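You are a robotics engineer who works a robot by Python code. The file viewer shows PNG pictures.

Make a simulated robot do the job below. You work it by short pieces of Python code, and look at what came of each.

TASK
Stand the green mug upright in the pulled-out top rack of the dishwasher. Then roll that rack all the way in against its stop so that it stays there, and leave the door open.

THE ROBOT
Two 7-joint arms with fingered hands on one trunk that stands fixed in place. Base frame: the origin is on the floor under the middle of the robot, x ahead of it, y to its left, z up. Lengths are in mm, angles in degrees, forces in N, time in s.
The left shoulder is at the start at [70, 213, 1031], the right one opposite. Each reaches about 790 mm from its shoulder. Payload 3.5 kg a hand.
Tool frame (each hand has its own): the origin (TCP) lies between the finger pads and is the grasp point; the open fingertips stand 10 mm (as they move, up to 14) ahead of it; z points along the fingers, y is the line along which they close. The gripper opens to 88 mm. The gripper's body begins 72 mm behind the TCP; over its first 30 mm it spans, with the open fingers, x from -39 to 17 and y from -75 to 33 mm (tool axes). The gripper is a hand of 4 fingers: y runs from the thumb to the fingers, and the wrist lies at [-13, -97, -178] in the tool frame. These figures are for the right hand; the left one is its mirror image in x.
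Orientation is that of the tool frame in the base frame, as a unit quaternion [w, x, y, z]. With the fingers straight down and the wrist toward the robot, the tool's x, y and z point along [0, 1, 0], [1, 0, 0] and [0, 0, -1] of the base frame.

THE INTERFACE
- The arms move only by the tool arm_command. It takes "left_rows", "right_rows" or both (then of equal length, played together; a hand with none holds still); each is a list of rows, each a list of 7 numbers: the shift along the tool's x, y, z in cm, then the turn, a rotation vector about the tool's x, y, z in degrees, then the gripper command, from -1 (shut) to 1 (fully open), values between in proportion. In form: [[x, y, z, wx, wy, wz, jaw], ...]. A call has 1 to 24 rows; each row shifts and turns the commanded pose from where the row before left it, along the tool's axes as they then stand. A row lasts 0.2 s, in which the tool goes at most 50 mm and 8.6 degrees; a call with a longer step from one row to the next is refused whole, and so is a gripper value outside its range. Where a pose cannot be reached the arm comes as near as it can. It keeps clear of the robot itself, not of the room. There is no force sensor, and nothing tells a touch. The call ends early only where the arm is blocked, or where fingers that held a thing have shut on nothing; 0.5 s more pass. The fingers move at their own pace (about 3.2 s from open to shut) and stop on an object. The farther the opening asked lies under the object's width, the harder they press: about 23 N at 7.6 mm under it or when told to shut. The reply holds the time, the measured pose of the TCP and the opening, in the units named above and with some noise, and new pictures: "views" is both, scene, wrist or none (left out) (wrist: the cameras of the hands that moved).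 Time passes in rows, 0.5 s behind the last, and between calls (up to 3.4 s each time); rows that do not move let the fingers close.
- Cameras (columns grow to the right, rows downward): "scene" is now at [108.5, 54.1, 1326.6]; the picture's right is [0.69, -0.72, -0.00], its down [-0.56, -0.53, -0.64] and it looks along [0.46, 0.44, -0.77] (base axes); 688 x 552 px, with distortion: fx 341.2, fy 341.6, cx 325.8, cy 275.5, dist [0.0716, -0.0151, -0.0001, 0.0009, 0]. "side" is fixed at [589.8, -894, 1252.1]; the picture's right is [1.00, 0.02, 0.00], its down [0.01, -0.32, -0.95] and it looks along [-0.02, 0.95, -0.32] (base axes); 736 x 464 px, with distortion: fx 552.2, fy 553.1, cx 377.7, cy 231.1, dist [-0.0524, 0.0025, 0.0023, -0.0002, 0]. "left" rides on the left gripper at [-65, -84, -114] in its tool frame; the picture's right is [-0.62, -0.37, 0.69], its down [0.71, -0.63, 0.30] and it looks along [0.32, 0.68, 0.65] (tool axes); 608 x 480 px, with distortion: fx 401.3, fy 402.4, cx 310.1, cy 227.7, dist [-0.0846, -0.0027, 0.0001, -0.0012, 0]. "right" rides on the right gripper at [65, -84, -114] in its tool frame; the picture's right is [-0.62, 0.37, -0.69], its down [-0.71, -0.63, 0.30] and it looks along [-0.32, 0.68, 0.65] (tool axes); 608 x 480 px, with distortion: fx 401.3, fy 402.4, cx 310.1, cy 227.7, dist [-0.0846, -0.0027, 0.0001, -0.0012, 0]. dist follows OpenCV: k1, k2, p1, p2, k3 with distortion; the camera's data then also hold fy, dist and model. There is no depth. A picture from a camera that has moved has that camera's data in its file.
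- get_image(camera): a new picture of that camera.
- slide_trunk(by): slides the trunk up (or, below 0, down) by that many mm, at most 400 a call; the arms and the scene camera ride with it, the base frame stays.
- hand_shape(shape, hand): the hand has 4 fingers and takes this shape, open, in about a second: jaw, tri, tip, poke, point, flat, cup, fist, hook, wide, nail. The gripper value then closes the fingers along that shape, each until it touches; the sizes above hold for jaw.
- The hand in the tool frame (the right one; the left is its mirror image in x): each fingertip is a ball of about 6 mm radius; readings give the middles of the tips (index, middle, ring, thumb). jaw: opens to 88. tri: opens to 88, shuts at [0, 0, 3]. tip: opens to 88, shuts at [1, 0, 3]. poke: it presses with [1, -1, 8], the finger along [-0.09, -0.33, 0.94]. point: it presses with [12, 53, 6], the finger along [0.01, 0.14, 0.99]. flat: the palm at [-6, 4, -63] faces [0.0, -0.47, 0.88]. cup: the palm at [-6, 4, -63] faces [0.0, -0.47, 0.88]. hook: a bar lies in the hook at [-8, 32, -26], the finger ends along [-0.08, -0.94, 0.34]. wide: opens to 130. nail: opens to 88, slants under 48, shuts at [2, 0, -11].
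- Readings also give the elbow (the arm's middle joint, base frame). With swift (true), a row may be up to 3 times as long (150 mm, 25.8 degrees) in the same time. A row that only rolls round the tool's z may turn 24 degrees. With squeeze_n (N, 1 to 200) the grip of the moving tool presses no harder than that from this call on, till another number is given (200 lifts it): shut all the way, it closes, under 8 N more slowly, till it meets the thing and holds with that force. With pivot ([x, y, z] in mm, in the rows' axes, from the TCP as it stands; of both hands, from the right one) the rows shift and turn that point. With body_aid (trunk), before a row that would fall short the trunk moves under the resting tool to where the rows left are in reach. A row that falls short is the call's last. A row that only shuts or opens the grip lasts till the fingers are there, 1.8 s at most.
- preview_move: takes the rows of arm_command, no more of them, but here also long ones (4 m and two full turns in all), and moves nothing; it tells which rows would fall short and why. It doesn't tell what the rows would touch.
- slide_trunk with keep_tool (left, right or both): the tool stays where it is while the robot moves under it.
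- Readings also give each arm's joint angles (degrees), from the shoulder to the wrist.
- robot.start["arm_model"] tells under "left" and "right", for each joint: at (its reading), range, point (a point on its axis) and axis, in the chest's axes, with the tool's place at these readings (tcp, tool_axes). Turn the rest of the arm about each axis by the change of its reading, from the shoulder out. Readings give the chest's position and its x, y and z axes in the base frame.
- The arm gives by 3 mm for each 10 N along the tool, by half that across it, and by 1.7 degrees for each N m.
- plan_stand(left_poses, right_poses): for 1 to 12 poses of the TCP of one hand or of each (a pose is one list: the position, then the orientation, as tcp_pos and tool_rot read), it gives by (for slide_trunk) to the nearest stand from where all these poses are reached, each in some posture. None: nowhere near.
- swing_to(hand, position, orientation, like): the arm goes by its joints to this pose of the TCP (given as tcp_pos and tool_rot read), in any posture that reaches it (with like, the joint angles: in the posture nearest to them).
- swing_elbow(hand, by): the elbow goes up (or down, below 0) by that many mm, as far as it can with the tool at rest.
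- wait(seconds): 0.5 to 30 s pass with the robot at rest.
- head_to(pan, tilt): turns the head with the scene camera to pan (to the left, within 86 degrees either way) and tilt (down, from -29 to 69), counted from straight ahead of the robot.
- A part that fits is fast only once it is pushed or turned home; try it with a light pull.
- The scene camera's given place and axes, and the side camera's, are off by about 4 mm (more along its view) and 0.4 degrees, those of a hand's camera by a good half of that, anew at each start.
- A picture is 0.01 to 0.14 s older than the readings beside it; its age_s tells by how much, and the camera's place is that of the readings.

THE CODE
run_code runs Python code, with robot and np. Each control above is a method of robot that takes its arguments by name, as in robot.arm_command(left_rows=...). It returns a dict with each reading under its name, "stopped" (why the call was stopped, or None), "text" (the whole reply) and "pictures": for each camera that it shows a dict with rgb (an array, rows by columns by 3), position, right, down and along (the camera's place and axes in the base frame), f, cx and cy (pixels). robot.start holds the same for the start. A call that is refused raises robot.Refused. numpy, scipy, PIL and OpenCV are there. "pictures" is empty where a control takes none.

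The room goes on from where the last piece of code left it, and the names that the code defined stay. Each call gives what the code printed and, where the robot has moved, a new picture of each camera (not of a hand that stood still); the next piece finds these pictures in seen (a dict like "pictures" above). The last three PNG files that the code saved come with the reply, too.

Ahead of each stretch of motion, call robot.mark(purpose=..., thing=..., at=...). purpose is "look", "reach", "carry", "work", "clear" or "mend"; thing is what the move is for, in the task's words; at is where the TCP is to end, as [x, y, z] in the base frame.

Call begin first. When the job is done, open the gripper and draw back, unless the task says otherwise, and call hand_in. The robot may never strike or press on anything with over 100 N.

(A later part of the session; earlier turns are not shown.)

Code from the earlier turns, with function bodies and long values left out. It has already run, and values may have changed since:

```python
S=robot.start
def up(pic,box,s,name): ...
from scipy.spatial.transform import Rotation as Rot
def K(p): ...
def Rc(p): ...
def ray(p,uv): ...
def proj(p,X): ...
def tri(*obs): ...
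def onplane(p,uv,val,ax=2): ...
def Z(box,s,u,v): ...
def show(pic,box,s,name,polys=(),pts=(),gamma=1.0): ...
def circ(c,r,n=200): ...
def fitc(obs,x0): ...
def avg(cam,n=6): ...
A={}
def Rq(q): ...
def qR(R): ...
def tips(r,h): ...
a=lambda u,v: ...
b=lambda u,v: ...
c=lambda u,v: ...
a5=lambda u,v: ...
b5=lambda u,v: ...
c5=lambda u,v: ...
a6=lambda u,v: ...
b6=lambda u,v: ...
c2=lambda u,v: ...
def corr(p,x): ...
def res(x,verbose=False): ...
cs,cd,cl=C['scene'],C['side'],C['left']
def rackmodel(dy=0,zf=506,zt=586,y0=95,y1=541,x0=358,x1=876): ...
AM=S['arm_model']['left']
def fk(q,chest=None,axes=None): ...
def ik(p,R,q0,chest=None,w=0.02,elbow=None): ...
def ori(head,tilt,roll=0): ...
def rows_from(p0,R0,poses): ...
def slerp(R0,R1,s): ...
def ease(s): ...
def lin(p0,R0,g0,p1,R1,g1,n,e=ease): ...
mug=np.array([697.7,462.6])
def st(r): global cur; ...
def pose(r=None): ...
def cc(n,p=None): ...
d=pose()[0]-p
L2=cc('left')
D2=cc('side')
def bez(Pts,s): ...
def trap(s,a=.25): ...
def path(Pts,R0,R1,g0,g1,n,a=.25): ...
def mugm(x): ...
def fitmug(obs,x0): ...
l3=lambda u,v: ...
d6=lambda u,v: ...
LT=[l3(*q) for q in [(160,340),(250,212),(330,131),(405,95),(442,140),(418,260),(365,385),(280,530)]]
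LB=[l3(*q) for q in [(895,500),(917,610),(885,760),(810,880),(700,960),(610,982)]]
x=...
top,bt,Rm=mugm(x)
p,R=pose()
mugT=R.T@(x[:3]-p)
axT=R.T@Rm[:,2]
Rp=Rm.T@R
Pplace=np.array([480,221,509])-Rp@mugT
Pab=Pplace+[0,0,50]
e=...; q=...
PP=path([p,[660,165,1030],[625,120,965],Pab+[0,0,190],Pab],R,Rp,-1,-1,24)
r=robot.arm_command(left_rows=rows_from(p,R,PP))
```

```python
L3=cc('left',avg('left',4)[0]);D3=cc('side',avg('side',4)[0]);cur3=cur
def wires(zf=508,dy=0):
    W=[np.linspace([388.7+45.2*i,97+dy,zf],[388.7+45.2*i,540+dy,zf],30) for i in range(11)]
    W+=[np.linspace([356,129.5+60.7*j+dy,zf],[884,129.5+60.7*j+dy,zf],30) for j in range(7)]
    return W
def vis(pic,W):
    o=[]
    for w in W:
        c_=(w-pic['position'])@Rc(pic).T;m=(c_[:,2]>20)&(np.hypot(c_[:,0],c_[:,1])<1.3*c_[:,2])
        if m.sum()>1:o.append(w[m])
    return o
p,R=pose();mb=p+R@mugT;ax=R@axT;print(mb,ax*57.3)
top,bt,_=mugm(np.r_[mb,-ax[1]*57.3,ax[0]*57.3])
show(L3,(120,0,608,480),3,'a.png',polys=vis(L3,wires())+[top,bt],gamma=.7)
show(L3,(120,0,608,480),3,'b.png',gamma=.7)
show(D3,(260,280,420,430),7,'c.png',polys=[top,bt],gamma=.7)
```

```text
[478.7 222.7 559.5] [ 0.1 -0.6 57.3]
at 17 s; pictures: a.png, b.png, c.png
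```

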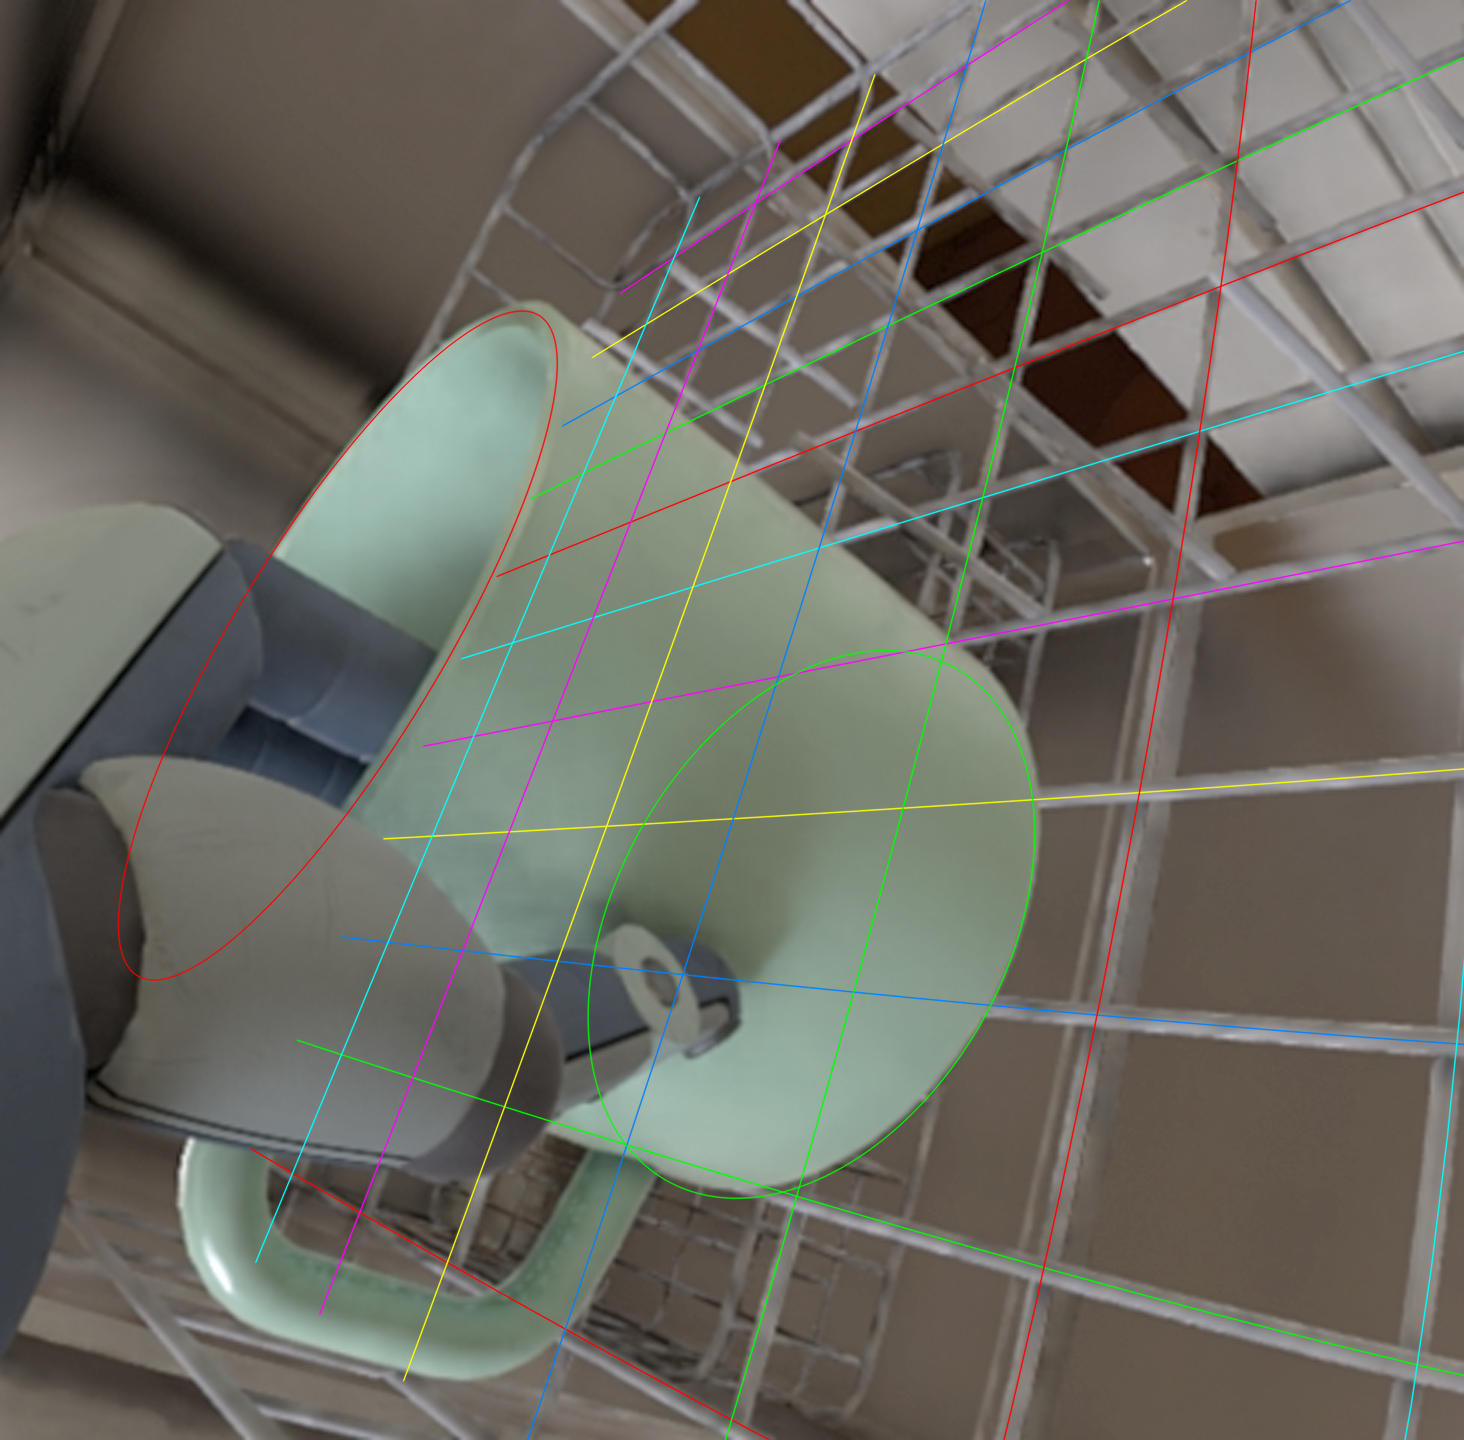

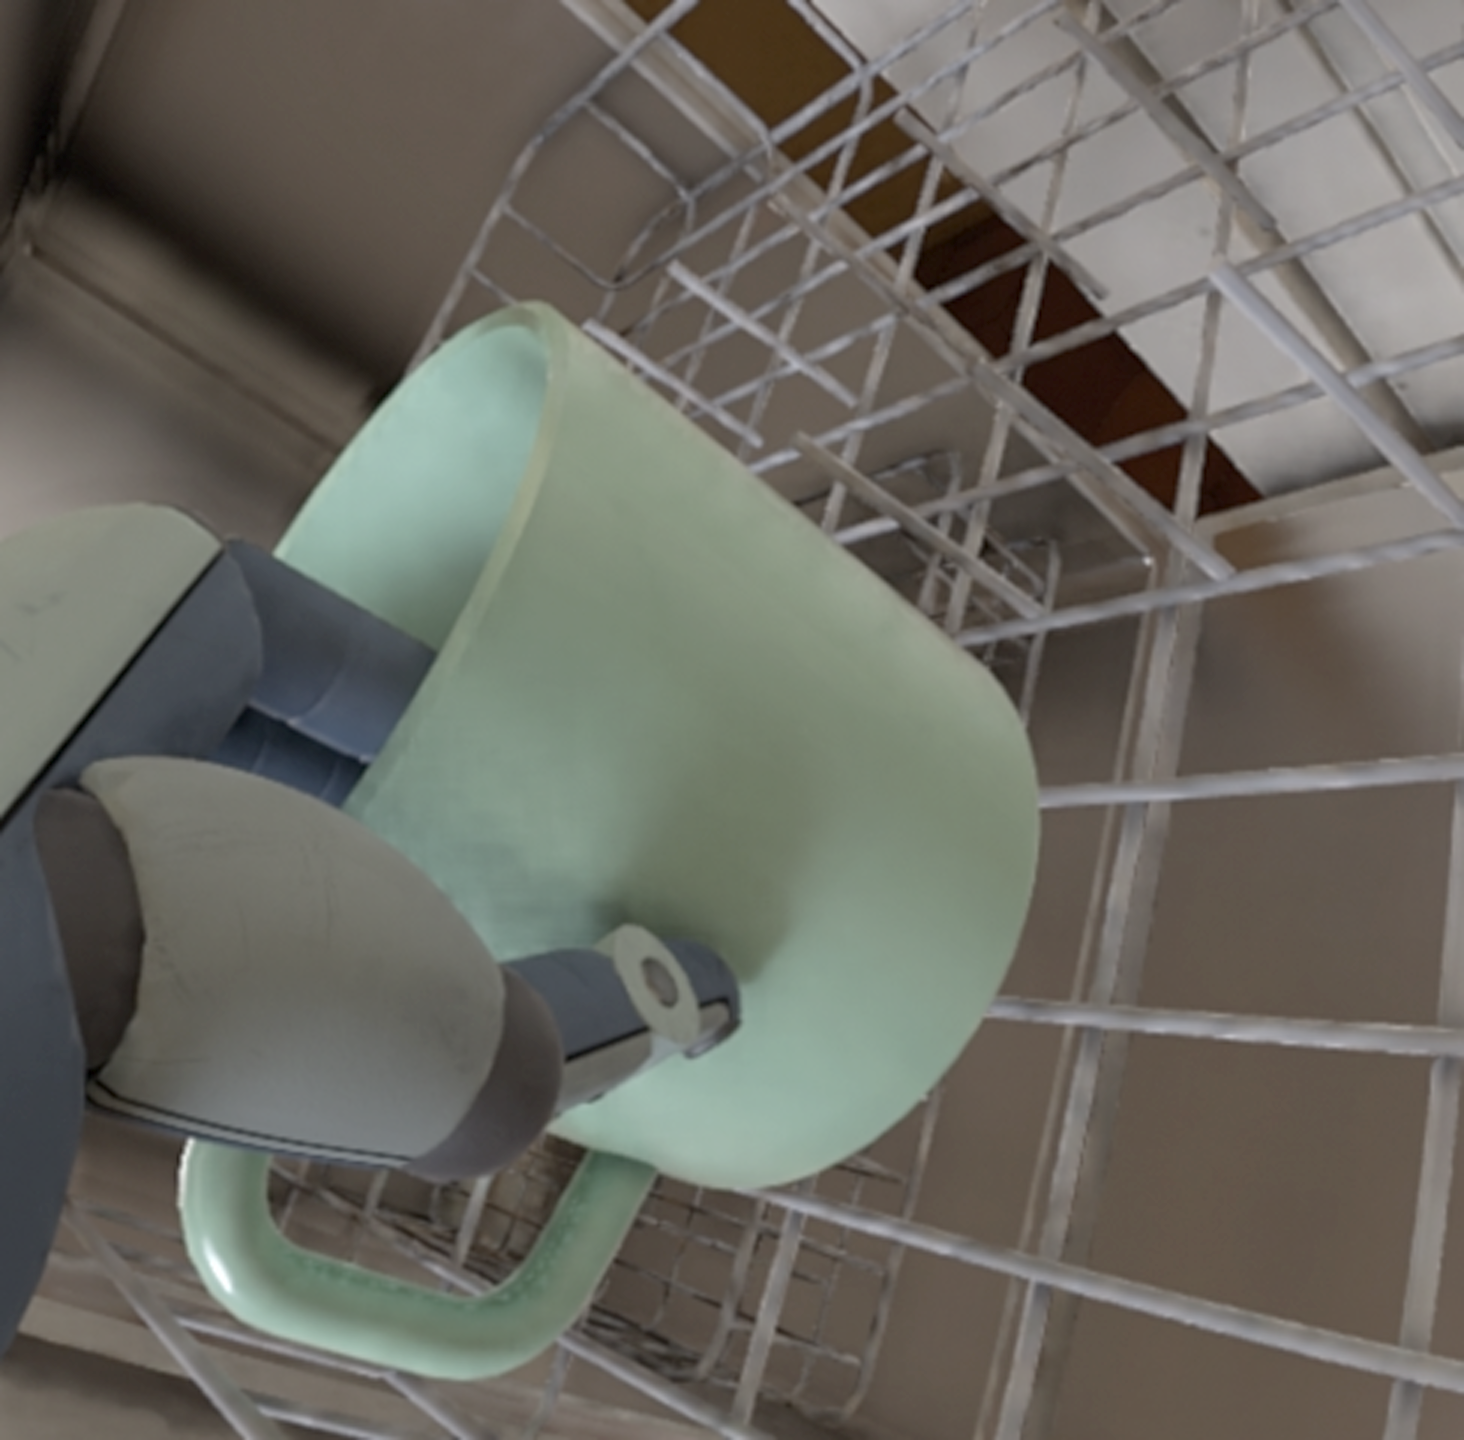

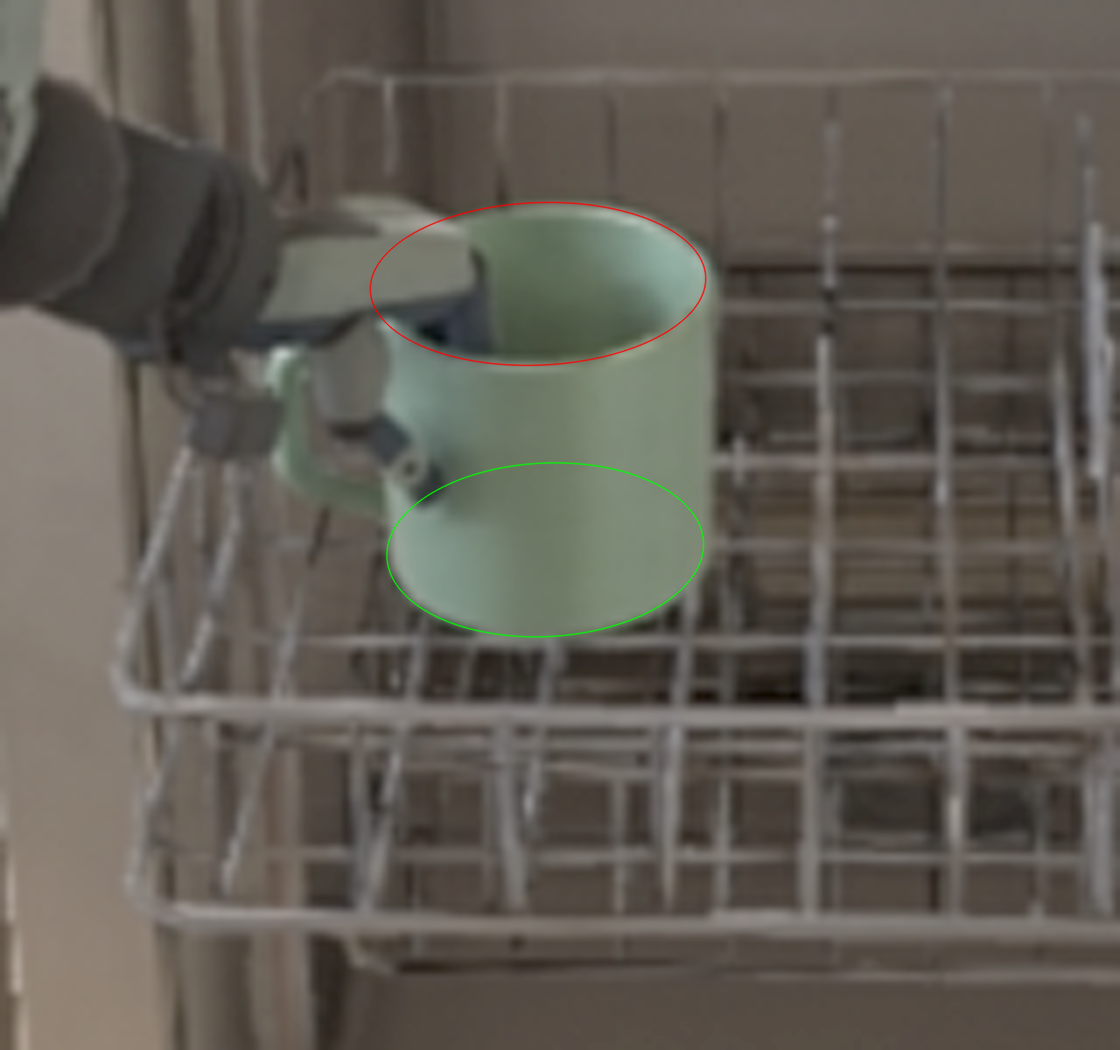

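```python
p,R=pose();Pd=p+[-0.8,0,509.8-mb[2]]
robot.mark(purpose='carry',thing='green mug',at=[float(v) for v in Pd])
fr=[.14,.40,.65,.83,.94,1.0]
r=robot.arm_command(left_rows=rows_from(p,R,[(p+(Pd-p)*f,R,-1) for f in fr]),views='both');st(r)
L4=cc('left',r['pictures']['left']);D4=cc('side',avg('side',3)[0])
p,R=pose();mb=p+R@mugT;ax=R@axT;print(Pd,mb,ax*57.3)
top,bt,_=mugm(np.r_[mb,-ax[1]*57.3,ax[0]*57.3])
show(L4,(120,0,608,480),3,'a.png',polys=vis(L4,wires(508.5)[:6])+[top,bt],gamma=.7)
show(D4,(260,280,420,430),7,'c.png',polys=[top,bt],gamma=.7)
```

```text
t 18.1 stopped None tcp [450.1, 180.5, 570.3] head/tilt 45.1 16.9 w 0.1
 q [81.6, -17.8, 19.2, 87.6, 74.0, 26.1, 78.2] el [339.9, 111.5, 966.1] chest [3.2, -2.4, 1031.2]
 tips [[-5.7, 3.7, 2.9], [9.1, 3.5, 3.1], [23.0, 6.3, 0.2], [0.6, -9.3, 3.4]]
[450.1 181.  567.8] [478.3 222.4 512.6] [-0.3 -0.9 57.3]
at 18 s; pictures: scene, left, side, a.png, c.png
```

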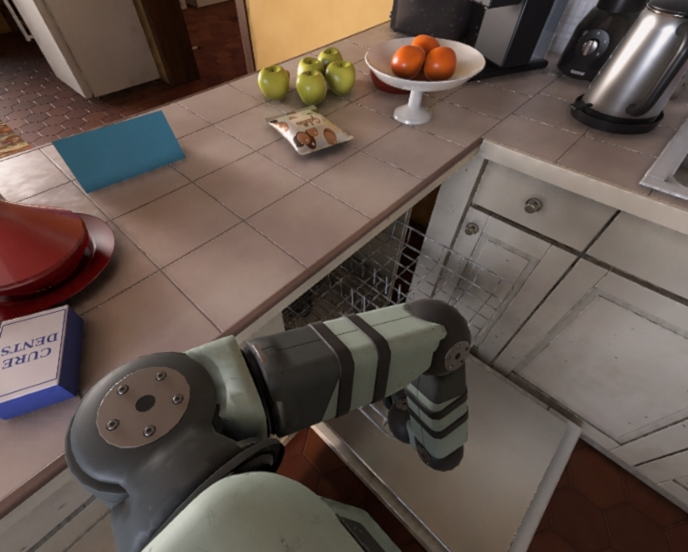

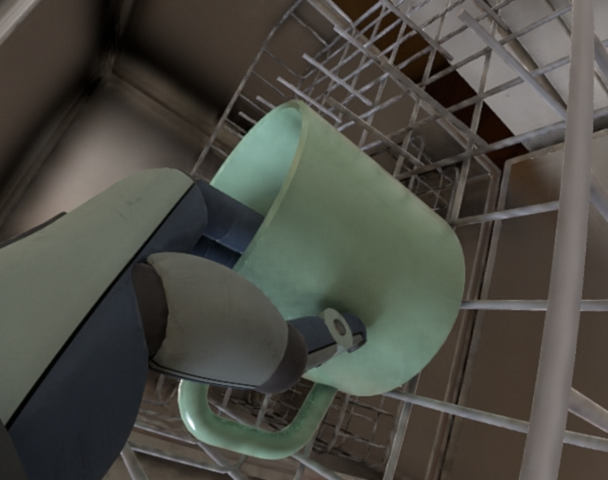

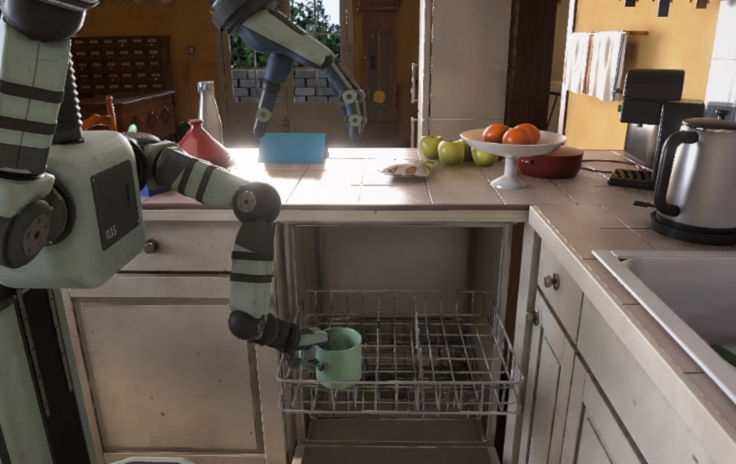

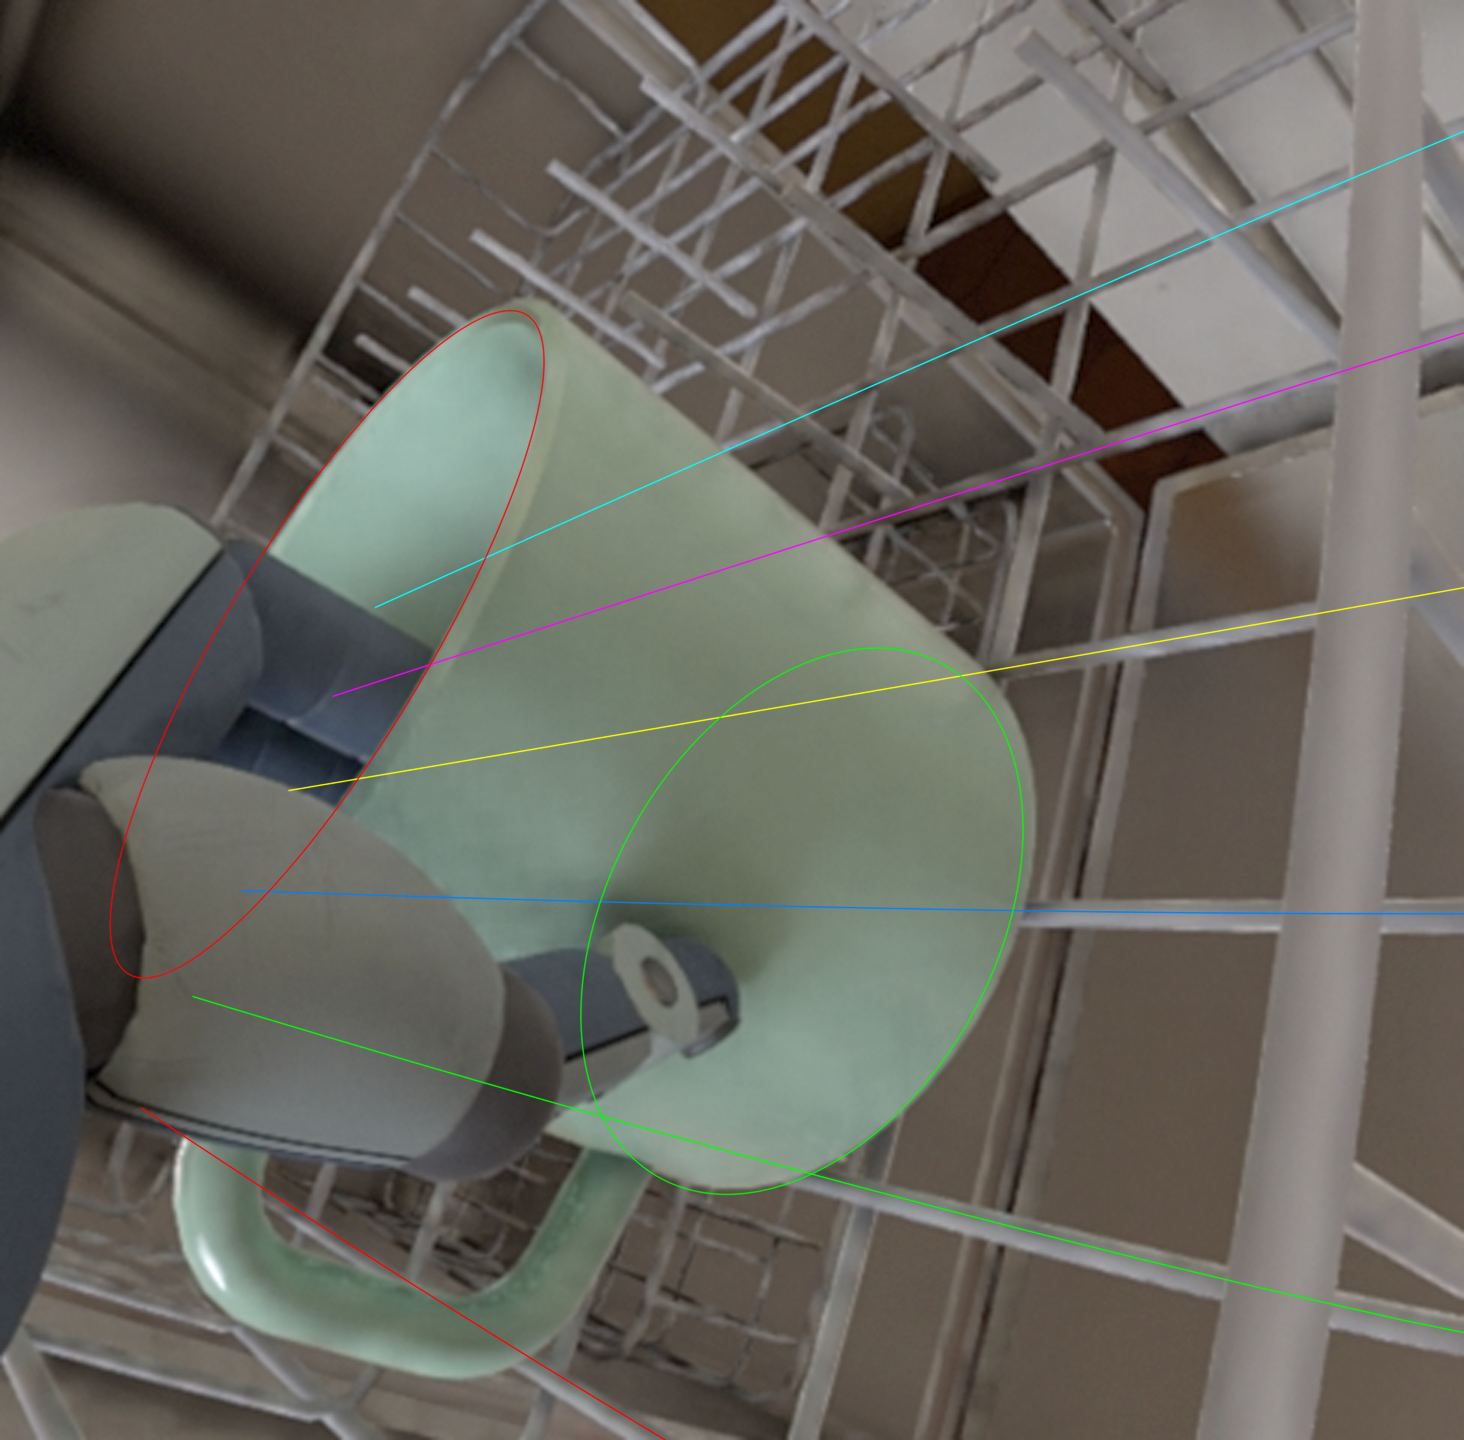

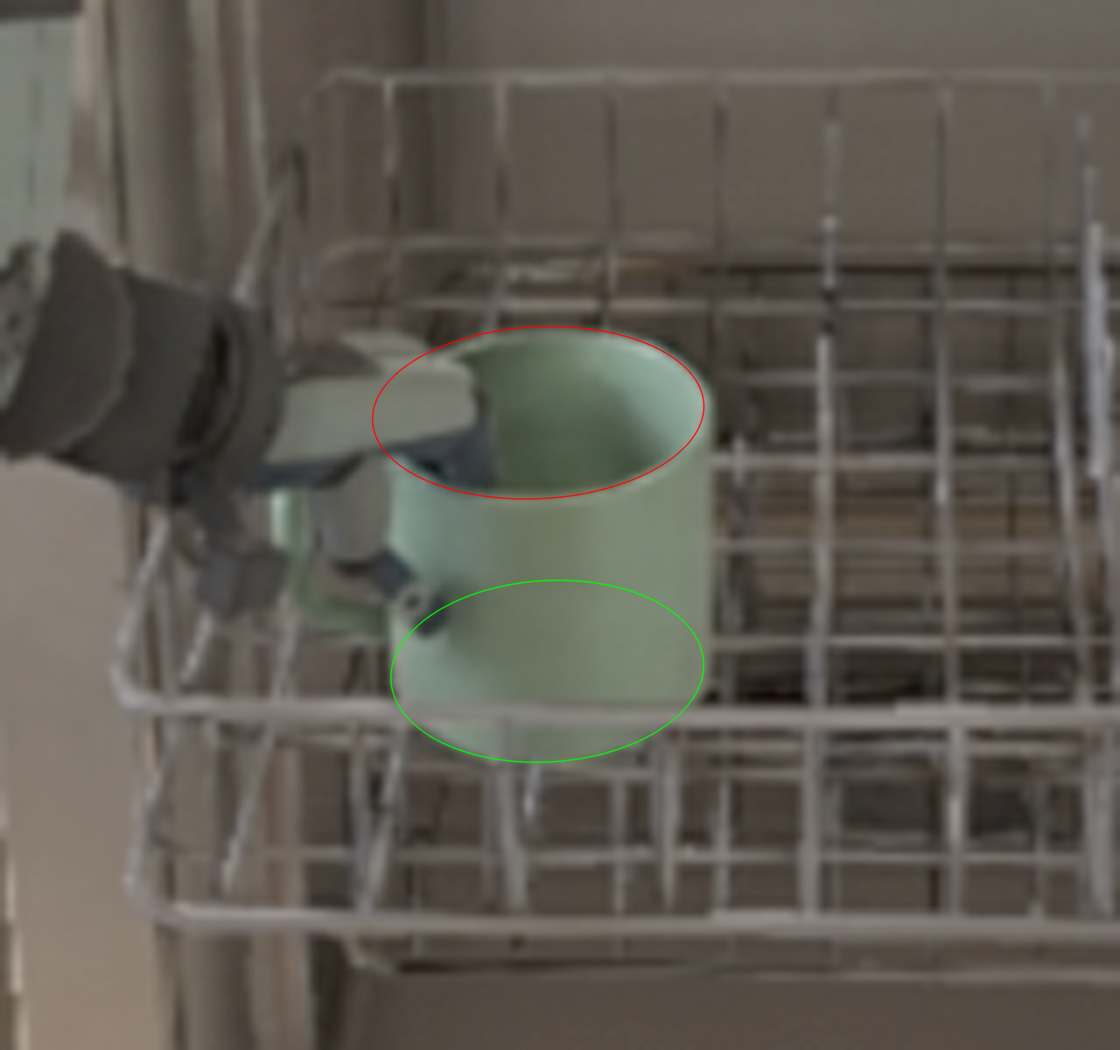

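```python
e3=lambda u,v:Z((120,0),3,u,v)
print('frame inner LR',tri((L4,e3(1110,520)),(L3,e3(1150,560)),(cd,b5(1128,1205)),(cs,a5(592,565))))
print('frame edge pts on x=892',[onplane(L3,e3(*q),892,0) for q in [(570,5),(850,270),(1100,510)]])
print('lower rack FR top',tri((L4,e3(893,410)),(L3,e3(955,455))),onplane(L3,e3(955,457),878,0),onplane(L4,e3(895,412),878,0))
print('lower rack FR bot',onplane(L3,e3(1053,542),878,0),tri((L3,e3(1053,542)),(cd,b5(1100,1090))))
print('lower rack front bottom wire',[ (z,onplane(L3,e3(925,1130),z),onplane(cd,b5(400,1092),z)) for z in (190,200,210,220)])
print('back wall',onplane(cd,b5(1055,150),892,0),onplane(cd,b5(297,150),346,0),onplane(L3,e3(55,160),892,0),onplane(L3,e3(380,400),892,0))
qc=np.array(cur['left_joint angles'])
def clear(pts):
    # least distance of the arm's centre line from the counter slab / left cabinet
    segs=np.vstack([np.linspace(pts[1],pts[3],15),np.linspace(pts[3],pts[5],15)])
    d1=np.hypot(np.maximum(0,325-segs[:,1]),np.maximum(0,np.maximum(segs[:,2]-901,858-segs[:,2])))
    d2=np.sqrt(np.maximum(0,350-segs[:,1])**2+np.maximum(0,segs[:,0]-330)**2+np.maximum(0,segs[:,2]-860)**2)
    return round(d1.min()),round(d2.min())
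for dz in (0,-120,-220):
  for X,h0,h1,t0,t1 in [(520,45,60,25,30),(540,60,75,25,30),(560,50,70,30,35)]:
    ch=np.array(S['chest position'])+[0,0,dz];q=qc;print('dz',dz,X,h0,h1,t0,t1)
    for s in (0,.5,1):
        P=np.array([X,55+s*420,572]);q,e=ik(P,ori(h0+(h1-h0)*s,t0+(t1-t0)*s),q,ch);pts=fk(q,ch)[2]
        print('   ',round(e,1),q,'el',pts[3],'wr',pts[5],clear(pts))
```

```text
frame inner LR (array([891. , 459.8, 133.8]), [2.8, 4.0, 2.2, 5.7])
frame edge pts on x=892 [array([892. , 466. , 619.1]), array([892. , 468. , 421.8]), array([892. , 466. , 187.5])]
lower rack FR top (array([820.6, 447.9, 335.3]), [1.5, 1.5]) [878.  502.6 282.2] [878.  506.5 286.5]
lower rack FR bot [878.  498.7 185.3] (array([877.2, 497.8, 185.5]), [0.6, 0.6])
lower rack front bottom wire [(190, array([505.2, 488.5, 190. ]), array([454.2, 483.1, 190. ])), (200, array([503.5, 480.1, 200. ]), array([455.4, 470.2, 200. ])), (210, array([501.9, 471.7, 210. ]), array([456.7, 457.3, 210. ])), (220, array([500.2, 463.4, 220. ]), array([458. , 444.4, 220. ]))]
back wall [892.  972.2 623.3] [ 346.  1004.7  608.7] [892.  847.9 796.5] [892.  864.5 521.7]
dz 0 520 45 60 25 30
    0.1 [ 57.1 -23.   65.   24.8  76.   64.3  19.9] el [282.7  73.  878.7] wr [395.8 -51.2 692.3] (171, 217)
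    0.0 [68.9  3.6 45.1 60.2 84.  51.5 50. ] el [338.7 210.5 905.7] wr [407.8 139.4 685. ] (115, 147)
    0.0 [74.1 22.7 27.5 60.7 56.6 46.1 38. ] el [329.6 314.1 930.3] wr [422.7 331.7 677.5] (6, 41)
dz 0 540 60 75 25 30
    0.2 [ 51.2 -23.   93.8  13.7  26.2  86.6 -31.9] el [274.   70.6 869.3] wr [447.4 -79.6 692.3] (170, 216)
    0.0 [ 46.7  17.3 104.7  56.8  38.9  98.  -23.3] el [286.1 273.5 837.4] wr [464.1 114.6 685. ] (55, 77)
    0.0 [ 51.4  34.3  94.8  48.5  31.1  77.2 -26.1] el [274.7 355.  870.7] wr [483.1 311.4 677.6] (0, 0)
dz 0 560 50 70 30 35
    0.2 [ 51.4 -23.   80.8  13.4  29.7  80.  -28.6] el [270.7  70.9 865. ] wr [439.1 -69.1 677.7] (170, 216)
    0.0 [ 52.4  14.5  90.6  51.1  44.3  91.2 -14.3] el [302.3 258.4 852.7] wr [460.5 117.8 669.9] (67, 92)
    0.0 [ 55.8  28.4  79.8  39.7  32.4  71.1 -18.6] el [293.  327.8 873.3] wr [486.1 308.9 662.1] (0, 24)
dz -120 520 45 60 25 30
    25.2 [ 95.7 -23.   38.6  75.9  84.   17.2  57.9] el [335.4  80.5 914.7] wr [402.8 -24.1 707.2] (113, 147)
    0.0 [96.8 -4.5 25.9 92.6 84.  26.2 70.7] el [364.1 176.7 920.1] wr [407.7 139.4 685. ] (113, 147)
    0.0 [99.9 16.   6.6 89.  60.9 35.7 56.7] el [355.3 290.5 931.7] wr [422.7 331.7 677.5] (23, 65)
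dz -120 540 60 75 25 30
    44.8 [ 93.4 -23.   38.5  62.6  84.    8.3  55.1] el [335.4  80.5 904.1] wr [442.9 -27.9 716.4] (113, 147)
    0.0 [93.1 -9.8 24.  72.3 84.   8.6 63.8] el [359.7 150.6 900.3] wr [464.1 114.6 685. ] (113, 147)
    0.0 [93.8 11.4 10.7 69.7 67.9 15.9 55. ] el [361.6 265.2 902. ] wr [483.1 311.4 677.5] (50, 93)
dz -120 560 50 70 30 35
    37.7 [ 89.1 -23.   38.6  58.4  84.   21.2  47.4] el [334.1  80.5 884.2] wr [442.3 -27.7 696.7] (113, 147)
    0.0 [ 90.6 -10.6  22.1  70.5  84.   16.9  62. ] el [358.3 147.7 887.2] wr [460.5 117.8 669.9] (113, 147)
    0.0 [90.2  9.7  9.8 65.2 68.1 20.9 53.6] el [361.7 257.4 883.5] wr [486.1 308.9 662.1] (61, 98)
dz -220 520 45 60 25 30
    19.8 [115.5 -23.   43.2  89.4  84.    5.2  59.1] el [317.1  78.9 905.7] wr [399.3 -29.4 705.5] (122, 138)
    0.0 [116.2  -3.9  27.5 107.7  82.1  17.9  69.2] el [344.6 178.8 917.5] wr [407.7 139.4 685. ] (121, 138)
    0.0 [119.3  17.9   5.  102.7  62.   33.   51.6] el [329.6 300.8 923.8] wr [422.7 331.7 677.5] (16, 48)
dz -220 540 60 75 25 30
    41.2 [113.  -23.   40.8  76.9  84.   -4.1  56.8] el [321.6  79.7 894.4] wr [440.5 -31.9 715.6] (122, 138)
    0.0 [111.7  -8.8  25.9  88.3  84.    1.7  63.4] el [348.7 154.8 893.9] wr [464.1 114.6 685. ] (122, 138)
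    0.0 [112.1  12.4   8.8  84.9  69.6  13.4  53.1] el [348.6 271.3 893.6] wr [483.1 311.4 677.5] (46, 82)
dz -220 560 50 70 30 35
    35.5 [110.5 -23.   40.   76.6  84.    7.3  52. ] el [325.3  80.  883. ] wr [438.9 -29.1 699.3] (122, 138)
    0.0 [109.6  -9.7  24.1  88.   84.   10.3  62.6] el [350.9 151.  883.1] wr [460.5 117.8 669.9] (122, 138)
    0.0 [109.   10.7   7.7  82.2  69.6  19.1  52.8] el [354.2 263.3 878.6] wr [486.1 308.9 662.1] (56, 90)
at 18 s; pictures: none, as the robot has not moved
```

```python
def clear(pts):
    segs=np.vstack([np.linspace(pts[1],pts[3],15)[4:],np.linspace(pts[3],pts[4],15),np.linspace(pts[4],pts[5],5)])
    d1=np.hypot(np.maximum(0,325-segs[:,1]),np.maximum(0,np.maximum(segs[:,2]-901,858-segs[:,2])))
    d2=np.sqrt(np.maximum(0,350-segs[:,1])**2+np.maximum(0,segs[:,0]-330)**2+np.maximum(0,segs[:,2]-860)**2)
    return round(d1.min()),round(d2.min())
RNG0=np.array(AM['range']);RNG=RNG0+[4,-4]
for dz in (-150,-250,-330):
  for X,h0,h1,t0,t1 in [(580,35,85,25,25),(630,35,85,25,25),(630,35,70,25,25)]:
    q=qc;ch=np.array(S['chest position'])
    for P,h in (([450,180,650],45),([480,60,650],40)):
        q,e=ik(np.array(P),ori(h,20),q,ch)
    for f in (.3,.6,1):
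        ch=np.array(S['chest position'])+[0,0,dz*f];q,e=ik(np.array(P),ori(h,20),q,ch)
    print('dz',dz,X,h0,h1,t0,t1,'pre',round(e,1),q)
    for s in np.linspace(0,1,9):
        P=np.array([X,45+s*425,572]);q,e=ik(P,ori(h0+(h1-h0)*s,t0+(t1-t0)*s),q,ch);pts=fk(q,ch)[2]
        if s in (0,.5,1):print('   ',round(e,1),q,'el',pts[3],'w5',pts[4],clear(pts))
```

```text
dz -150 580 35 85 25 25 pre 17.6 [123.  -19.   47.4 105.5  80.    4.8  64.6]
    12.3 [ 95.8 -19.   43.2  67.9  80.   27.6  39.3] el [343.2  97.6 887.6] w5 [418.  -64.3 752.8] (145, 172)
    0.0 [98.8 -5.7 27.7 73.1 79.3 14.2 52.9] el [362.7 169.7 900.4] w5 [471.4  66.4 734.6] (125, 152)
    0.0 [89.5  9.3 16.6 42.6 72.4 -0.1 37.5] el [362.3 251.9 851. ] w5 [547.5 245.1 726.1] (73, 102)
dz -150 630 35 85 25 25 pre 17.6 [123.  -19.   47.4 105.5  80.    4.8  64.6]
    0.1 [ 85.2 -19.   55.   41.8  77.1  39.7  15. ] el [338.9  93.9 841.7] w5 [473.  -63.9 757.8] (146, 172)
    0.0 [90.  -3.5 38.9 48.4 79.8 22.4 31.5] el [363.4 176.2 858.5] w5 [526.1  74.  744.4] (123, 149)
    0.1 [ 74.4   0.6 -37.2  17.8  43.1 -50.2  59.7] el [347.7 232.7 779.3] w5 [550.6 259.2 689.2] (106, 119)
dz -150 630 35 70 25 25 pre 17.6 [123.  -19.   47.4 105.5  80.    4.8  64.6]
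    0.1 [ 85.2 -19.   55.   41.8  77.1  39.7  15. ] el [338.9  93.9 841.7] w5 [473.  -63.9 757.8] (146, 172)
    0.0 [91.7  4.4 46.6 60.  78.6 34.9 28.7] el [366.2 214.1 869.8] w5 [515.   95.8 752.1] (111, 137)
    0.0 [87.9 18.8 40.  39.8 65.  25.5 13.4] el [354.3 290.  848.7] w5 [554.3 278.  749.7] (36, 65)
dz -250 580 35 85 25 25 pre 2.7 [140.  -19.   52.3 106.9  80.   -8.   57.7]
    9.8 [114.9 -19.   44.5  80.5  80.   14.5  41.5] el [325.7  97.2 877.1] w5 [401.5 -65.7 744.2] (154, 170)
    0.0 [115.9  -4.6  28.6  85.4  79.7   6.6  50.8] el [344.5 174.8 886.5] w5 [462.7  66.7 730.6] (132, 148)
    0.0 [107.4  10.7  14.2  58.6  75.1  -2.4  36.9] el [356.2 260.3 841.5] w5 [545.7 244.2 724. ] (67, 93)
dz -250 630 35 85 25 25 pre 2.7 [140.  -19.   52.3 106.9  80.   -8.   57.7]
    3.0 [105.9 -19.   47.1  59.5  80.   20.   25.2] el [337.   96.3 836.6] w5 [454.2 -70.7 745.3] (158, 171)
    0.0 [108.4  -4.2  31.6  64.7  80.    8.9  35.7] el [355.9 175.6 850.2] w5 [513.8  68.5 733.8] (136, 148)
    0.1 [ 90.5   1.5  -9.   24.3  67.1 -30.6  29. ] el [365.1 224.8 755.1] w5 [579.2 240.5 693. ] (138, 127)
dz -250 630 35 70 25 25 pre 2.7 [140.  -19.   52.3 106.9  80.   -8.   57.7]
    3.0 [105.9 -19.   47.1  59.5  80.   20.   25.2] el [337.   96.3 836.6] w5 [454.2 -70.7 745.3] (158, 171)
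    0.0 [110.4   2.3  36.9  73.9  78.5  19.1  33.6] el [354.9 206.9 862.6] w5 [500.1  87.4 741.8] (118, 139)
    0.0 [106.5  18.2  26.3  55.8  68.5  14.5  20.2] el [349.9 292.5 837.1] w5 [549.9 268.5 740.2] (39, 61)
dz -330 580 35 85 25 25 pre 0.0 [151.3 -16.1  54.5 103.6  80.  -16.3  46.4]
    4.0 [127.2 -19.   46.5  82.6  80.    5.3  37.2] el [298.7  96.5 849.9] w5 [391.  -70.4 733.4] (185, 171)
    0.0 [127.8  -3.6  29.9  88.6  80.    0.5  44.2] el [317.3 179.5 861.2] w5 [456.1  67.4 726.6] (142, 147)
    0.0 [117.9  10.3  12.7  61.7  77.4  -6.3  30.7] el [340.7 258.8 812.8] w5 [543.4 242.7 720. ] (80, 92)
dz -330 630 35 85 25 25 pre 0.0 [151.3 -16.1  54.5 103.6  80.  -16.3  46.4]
    1.8 [118.3 -19.   46.9  63.4  80.    9.9  22.8] el [318.9  96.4 812.7] w5 [444.2 -72.2 736.5] (192, 171)
    0.0 [119.8  -4.5  30.2  68.7  80.    1.5  31.3] el [336.5 174.5 825.1] w5 [506.9  67.6 727.7] (154, 148)
    0.1 [100.8   1.9  -5.2  27.4  72.1 -28.9  19.5] el [365.  224.9 728.1] w5 [585.2 238.7 692.8] (164, 127)
dz -330 630 35 70 25 25 pre 0.0 [151.3 -16.1  54.5 103.6  80.  -16.3  46.4]
    1.8 [118.3 -19.   46.9  63.4  80.    9.9  22.8] el [318.9  96.4 812.7] w5 [444.2 -72.2 736.5] (192, 171)
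    0.0 [121.8   2.5  36.5  77.3  79.   11.8  29. ] el [333.4 208.2 837. ] w5 [492.1  86.8 736.9] (119, 139)
    0.0 [117.1  17.7  23.9  58.8  70.9   9.2  15.8] el [335.4 291.  807.3] w5 [545.6 265.8 735.6] (61, 59)
at 18 s; pictures: none, as the robot has not moved
```

```python
p,R=pose();Rs=ori(25,23);Ps=np.array([600,35,635.])
g=-0.3
PP=[(p,R,g)]+[(p+[0,0,z],R,g) for z in (8,26,48)]
Pts=[p+[0,0,48],p+[0,0,105],[540,70,675],Ps]
ss=np.linspace(0,1,300);B=np.array([bez(Pts,s) for s in ss]);l=np.r_[0,np.cumsum(np.linalg.norm(np.diff(B,axis=0),axis=1))]
w=np.array([22,24,28,30,30,30,28,24,16,7.]);fr=np.cumsum(w)/w.sum()
for f in fr:
    k=np.clip((f-.1)/.9,0,1)
    PP.append((bez(Pts,np.interp(f*l[-1],l,ss)),slerp(R,Rs,k),g+(-1-g)*k))
for P,_,gg in PP:print(P,round(gg,2))
rows=rows_from(p,R,PP);t=robot.preview_move(left_rows=rows)['text'];print(t)
if t.startswith('every row'):
    robot.mark(purpose='clear',thing='green mug',at=[float(v) for v in Ps])
    r=robot.arm_command(left_rows=rows);st(r)
```

```text
[450.1 180.5 570.3] -0.3
[450.1 180.5 578.3] -0.3
[450.1 180.5 596.3] -0.3
[450.1 180.5 618.3] -0.3
[454.7 175.  638.2] -0.3
[466.9 160.5 652. ] -0.37
[484.3 140.8 660. ] -0.46
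[504.1 119.3 663.1] -0.56
[524.5  98.1 662.5] -0.66
[545.5  77.8 658.8] -0.76
[565.6  60.  652.6] -0.85
[583.1  46.2 644.9] -0.93
[594.8  38.1 638.3] -0.98
[600.  35. 635.] -1.0
every row is in reach
left fingertips at the last pose, as now bent (base frame): [[608.0, 34.0, 631.0], [602.0, 47.0, 631.0], [597.0, 60.0, 634.0], [595.0, 33.0, 626.0]]
t 23.2 stopped None tcp [600.4, 36.0, 632.3] head/tilt 25.0 22.3 w 0.1
 q [81.8, -19.6, 36.7, 53.8, 64.3, 35.5, 24.8] el [336.3, 98.0, 966.7] chest [2.9, -1.4, 1031.2]
 tips [[-5.5, 5.2, 4.0], [9.0, 2.5, 2.6], [23.7, 2.6, -0.9], [0.0, -3.6, 2.2]]
at 23 s; pictures: scene, left, side
```

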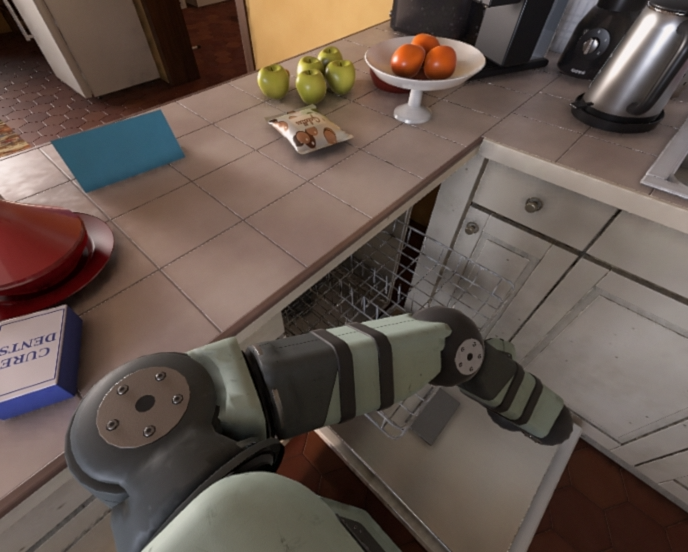

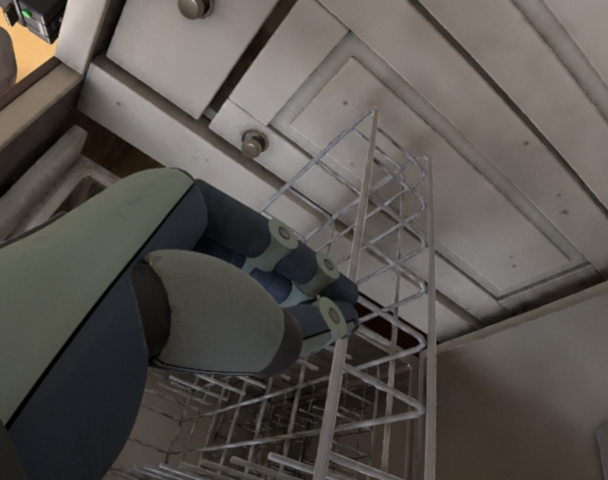

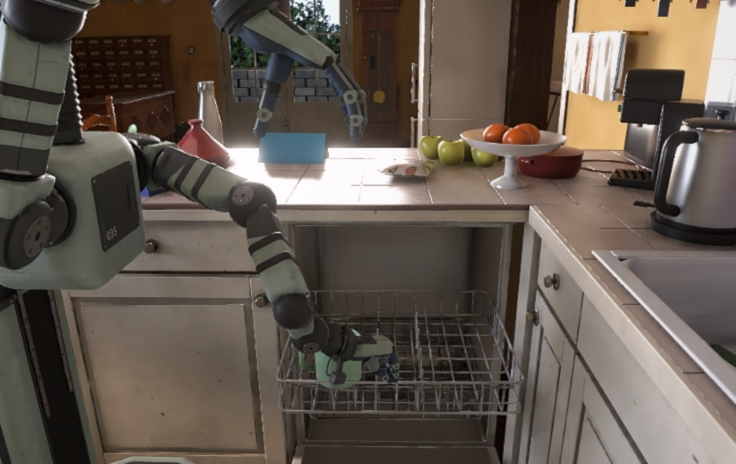

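```python
S5=cc('scene');L5=cc('left');D5=cc('side')
print('box',onplane(S5,(80,397),900.5),onplane(S5,(0,421),900.5))
print('counter edge',onplane(S5,(0,520),897),onplane(S5,(250,322),897),onplane(S5,(480,143),897))
sh=fk(cur['left_joint angles'],cur['chest position'],cur['chest axes'])[2][1];print(sh)
for uv in [(66,440),(80,392),(120,357),(160,352)]:
    o,d_=ray(S5,uv);t_=(sh-o)@d_;print(uv,(o+t_*d_).round(),np.linalg.norm(o+t_*d_-sh).round())
print('right counter',onplane(A['right'],(490,402),900),onplane(A['right'],(490,478),900),'floor corner',onplane(A['right'],(240,470),0))
print('door',onplane(S5,(580,428),140),onplane(cs,(303,412),140),onplane(cs,(430,550),140))
print('rail',tri((L5,(374,112)),(cd,b5(1310,900))),[onplane(L5,uv,586) for uv in [(320,478),(337,380),(356,250),(368,160)]])
show(L5,(0,0,608,480),2,'a.png',polys=vis(L5,rackmodel(x0=355,x1=885,zf=508)),gamma=.7)
show(D5,(260,280,420,430),6,'b.png',polys=[circ([480,221,511],52.6)],gamma=.7)
```

```text
box [ 11.4 388.9 900.5] [-61.2 426.8 900.5]
counter edge [-90.2 321.5 897. ] [222.4 325.9 897. ] [908.4 327.  897. ]
[  70.9  211.2 1031.5]
(66, 440) [  28.  238. 1062.] 59.0
(80, 392) [  51.  258. 1073.] 66.0
(120, 357) [  83.  264. 1074.] 69.0
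(160, 352) [ 107.  253. 1063.] 64.0
right counter [  894.8 -1026.2   900. ] [  750.1 -1058.6   900. ] floor corner [  722.7 -1132.5     0. ]
door [ 921.5 -278.8  140. ] [330.8 387.5 140. ] [ 326.  -108.2  140. ]
rail (array([878.3, 102.9, 583.4]), [1.7, 1.7]) [array([555.9,  90.3, 586. ]), array([602. ,  89.7, 586. ]), array([690.2,  91.4, 586. ]), array([788.8,  93.9, 586. ])]
at 23 s; pictures: a.png, b.png
```

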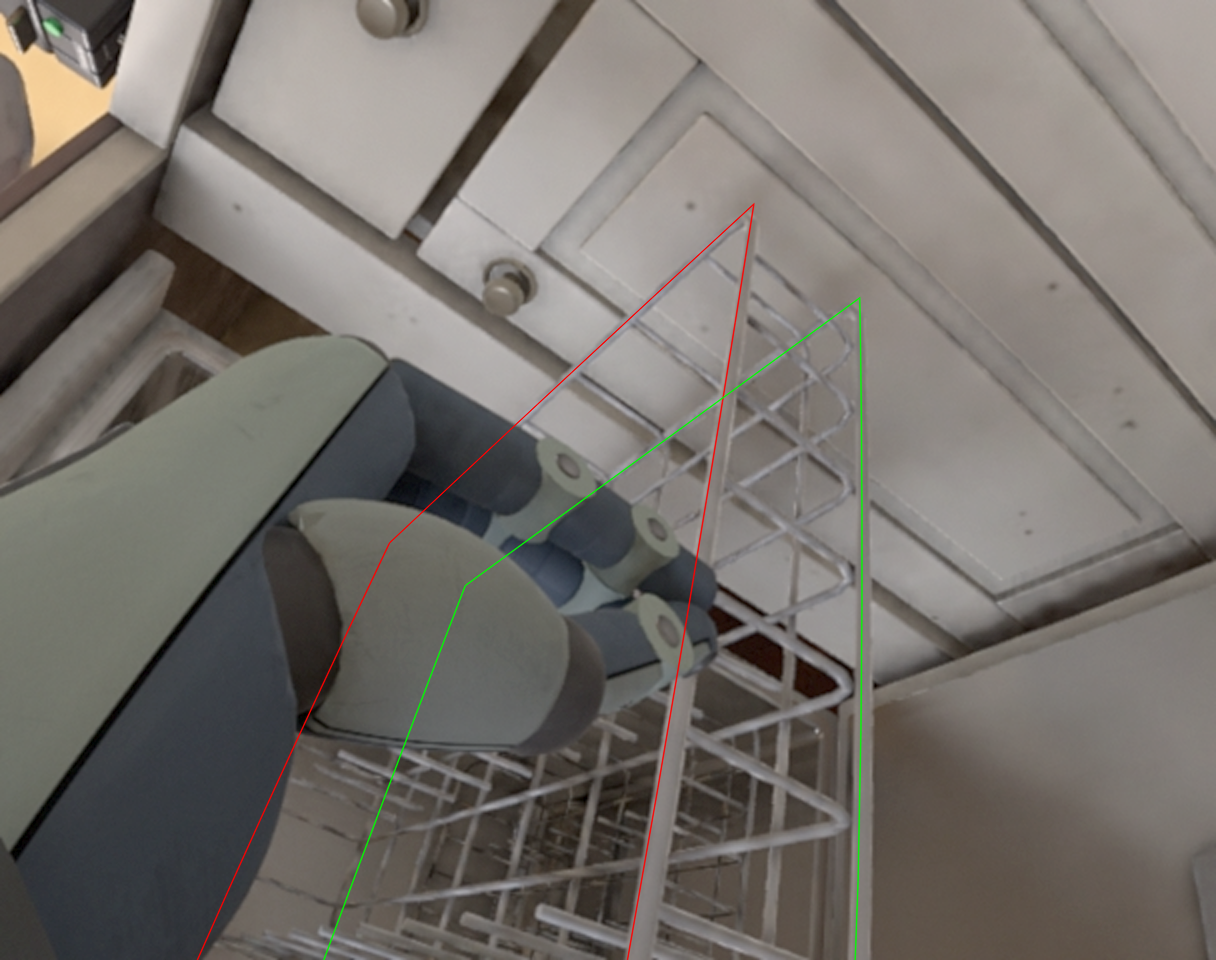

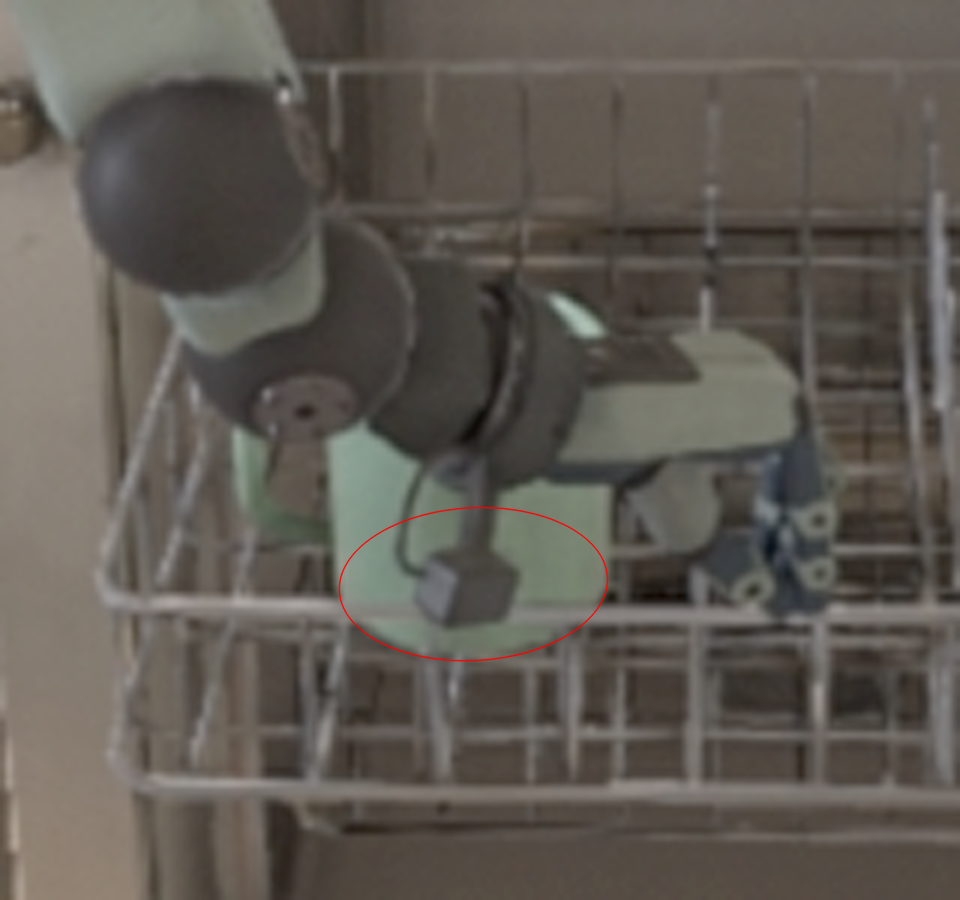

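```python
robot.mark(purpose='reach',thing='top rack of the dishwasher',at=[600,55,559])
r=robot.slide_trunk(by=-320,keep_tool='left');st(r);print(r['right_tcp_pos'])
```

```text
t 28.4 stopped None tcp [601.4, 37.2, 633.4] head/tilt 25.0 22.3 w 0.1
 q [125.6, -6.8, 62.3, 79.8, 83.8, 16.3, 17.6] el [314.3, 149.6, 869.2] chest [1.8, -0.8, 711.4]
 tips [[-5.9, 3.9, 3.4], [9.0, 2.5, 2.6], [23.7, 2.6, -0.9], [0.0, -3.6, 2.2]]
[508.1, -324.9, 849.1]
at 28 s; pictures: scene, right, side
```

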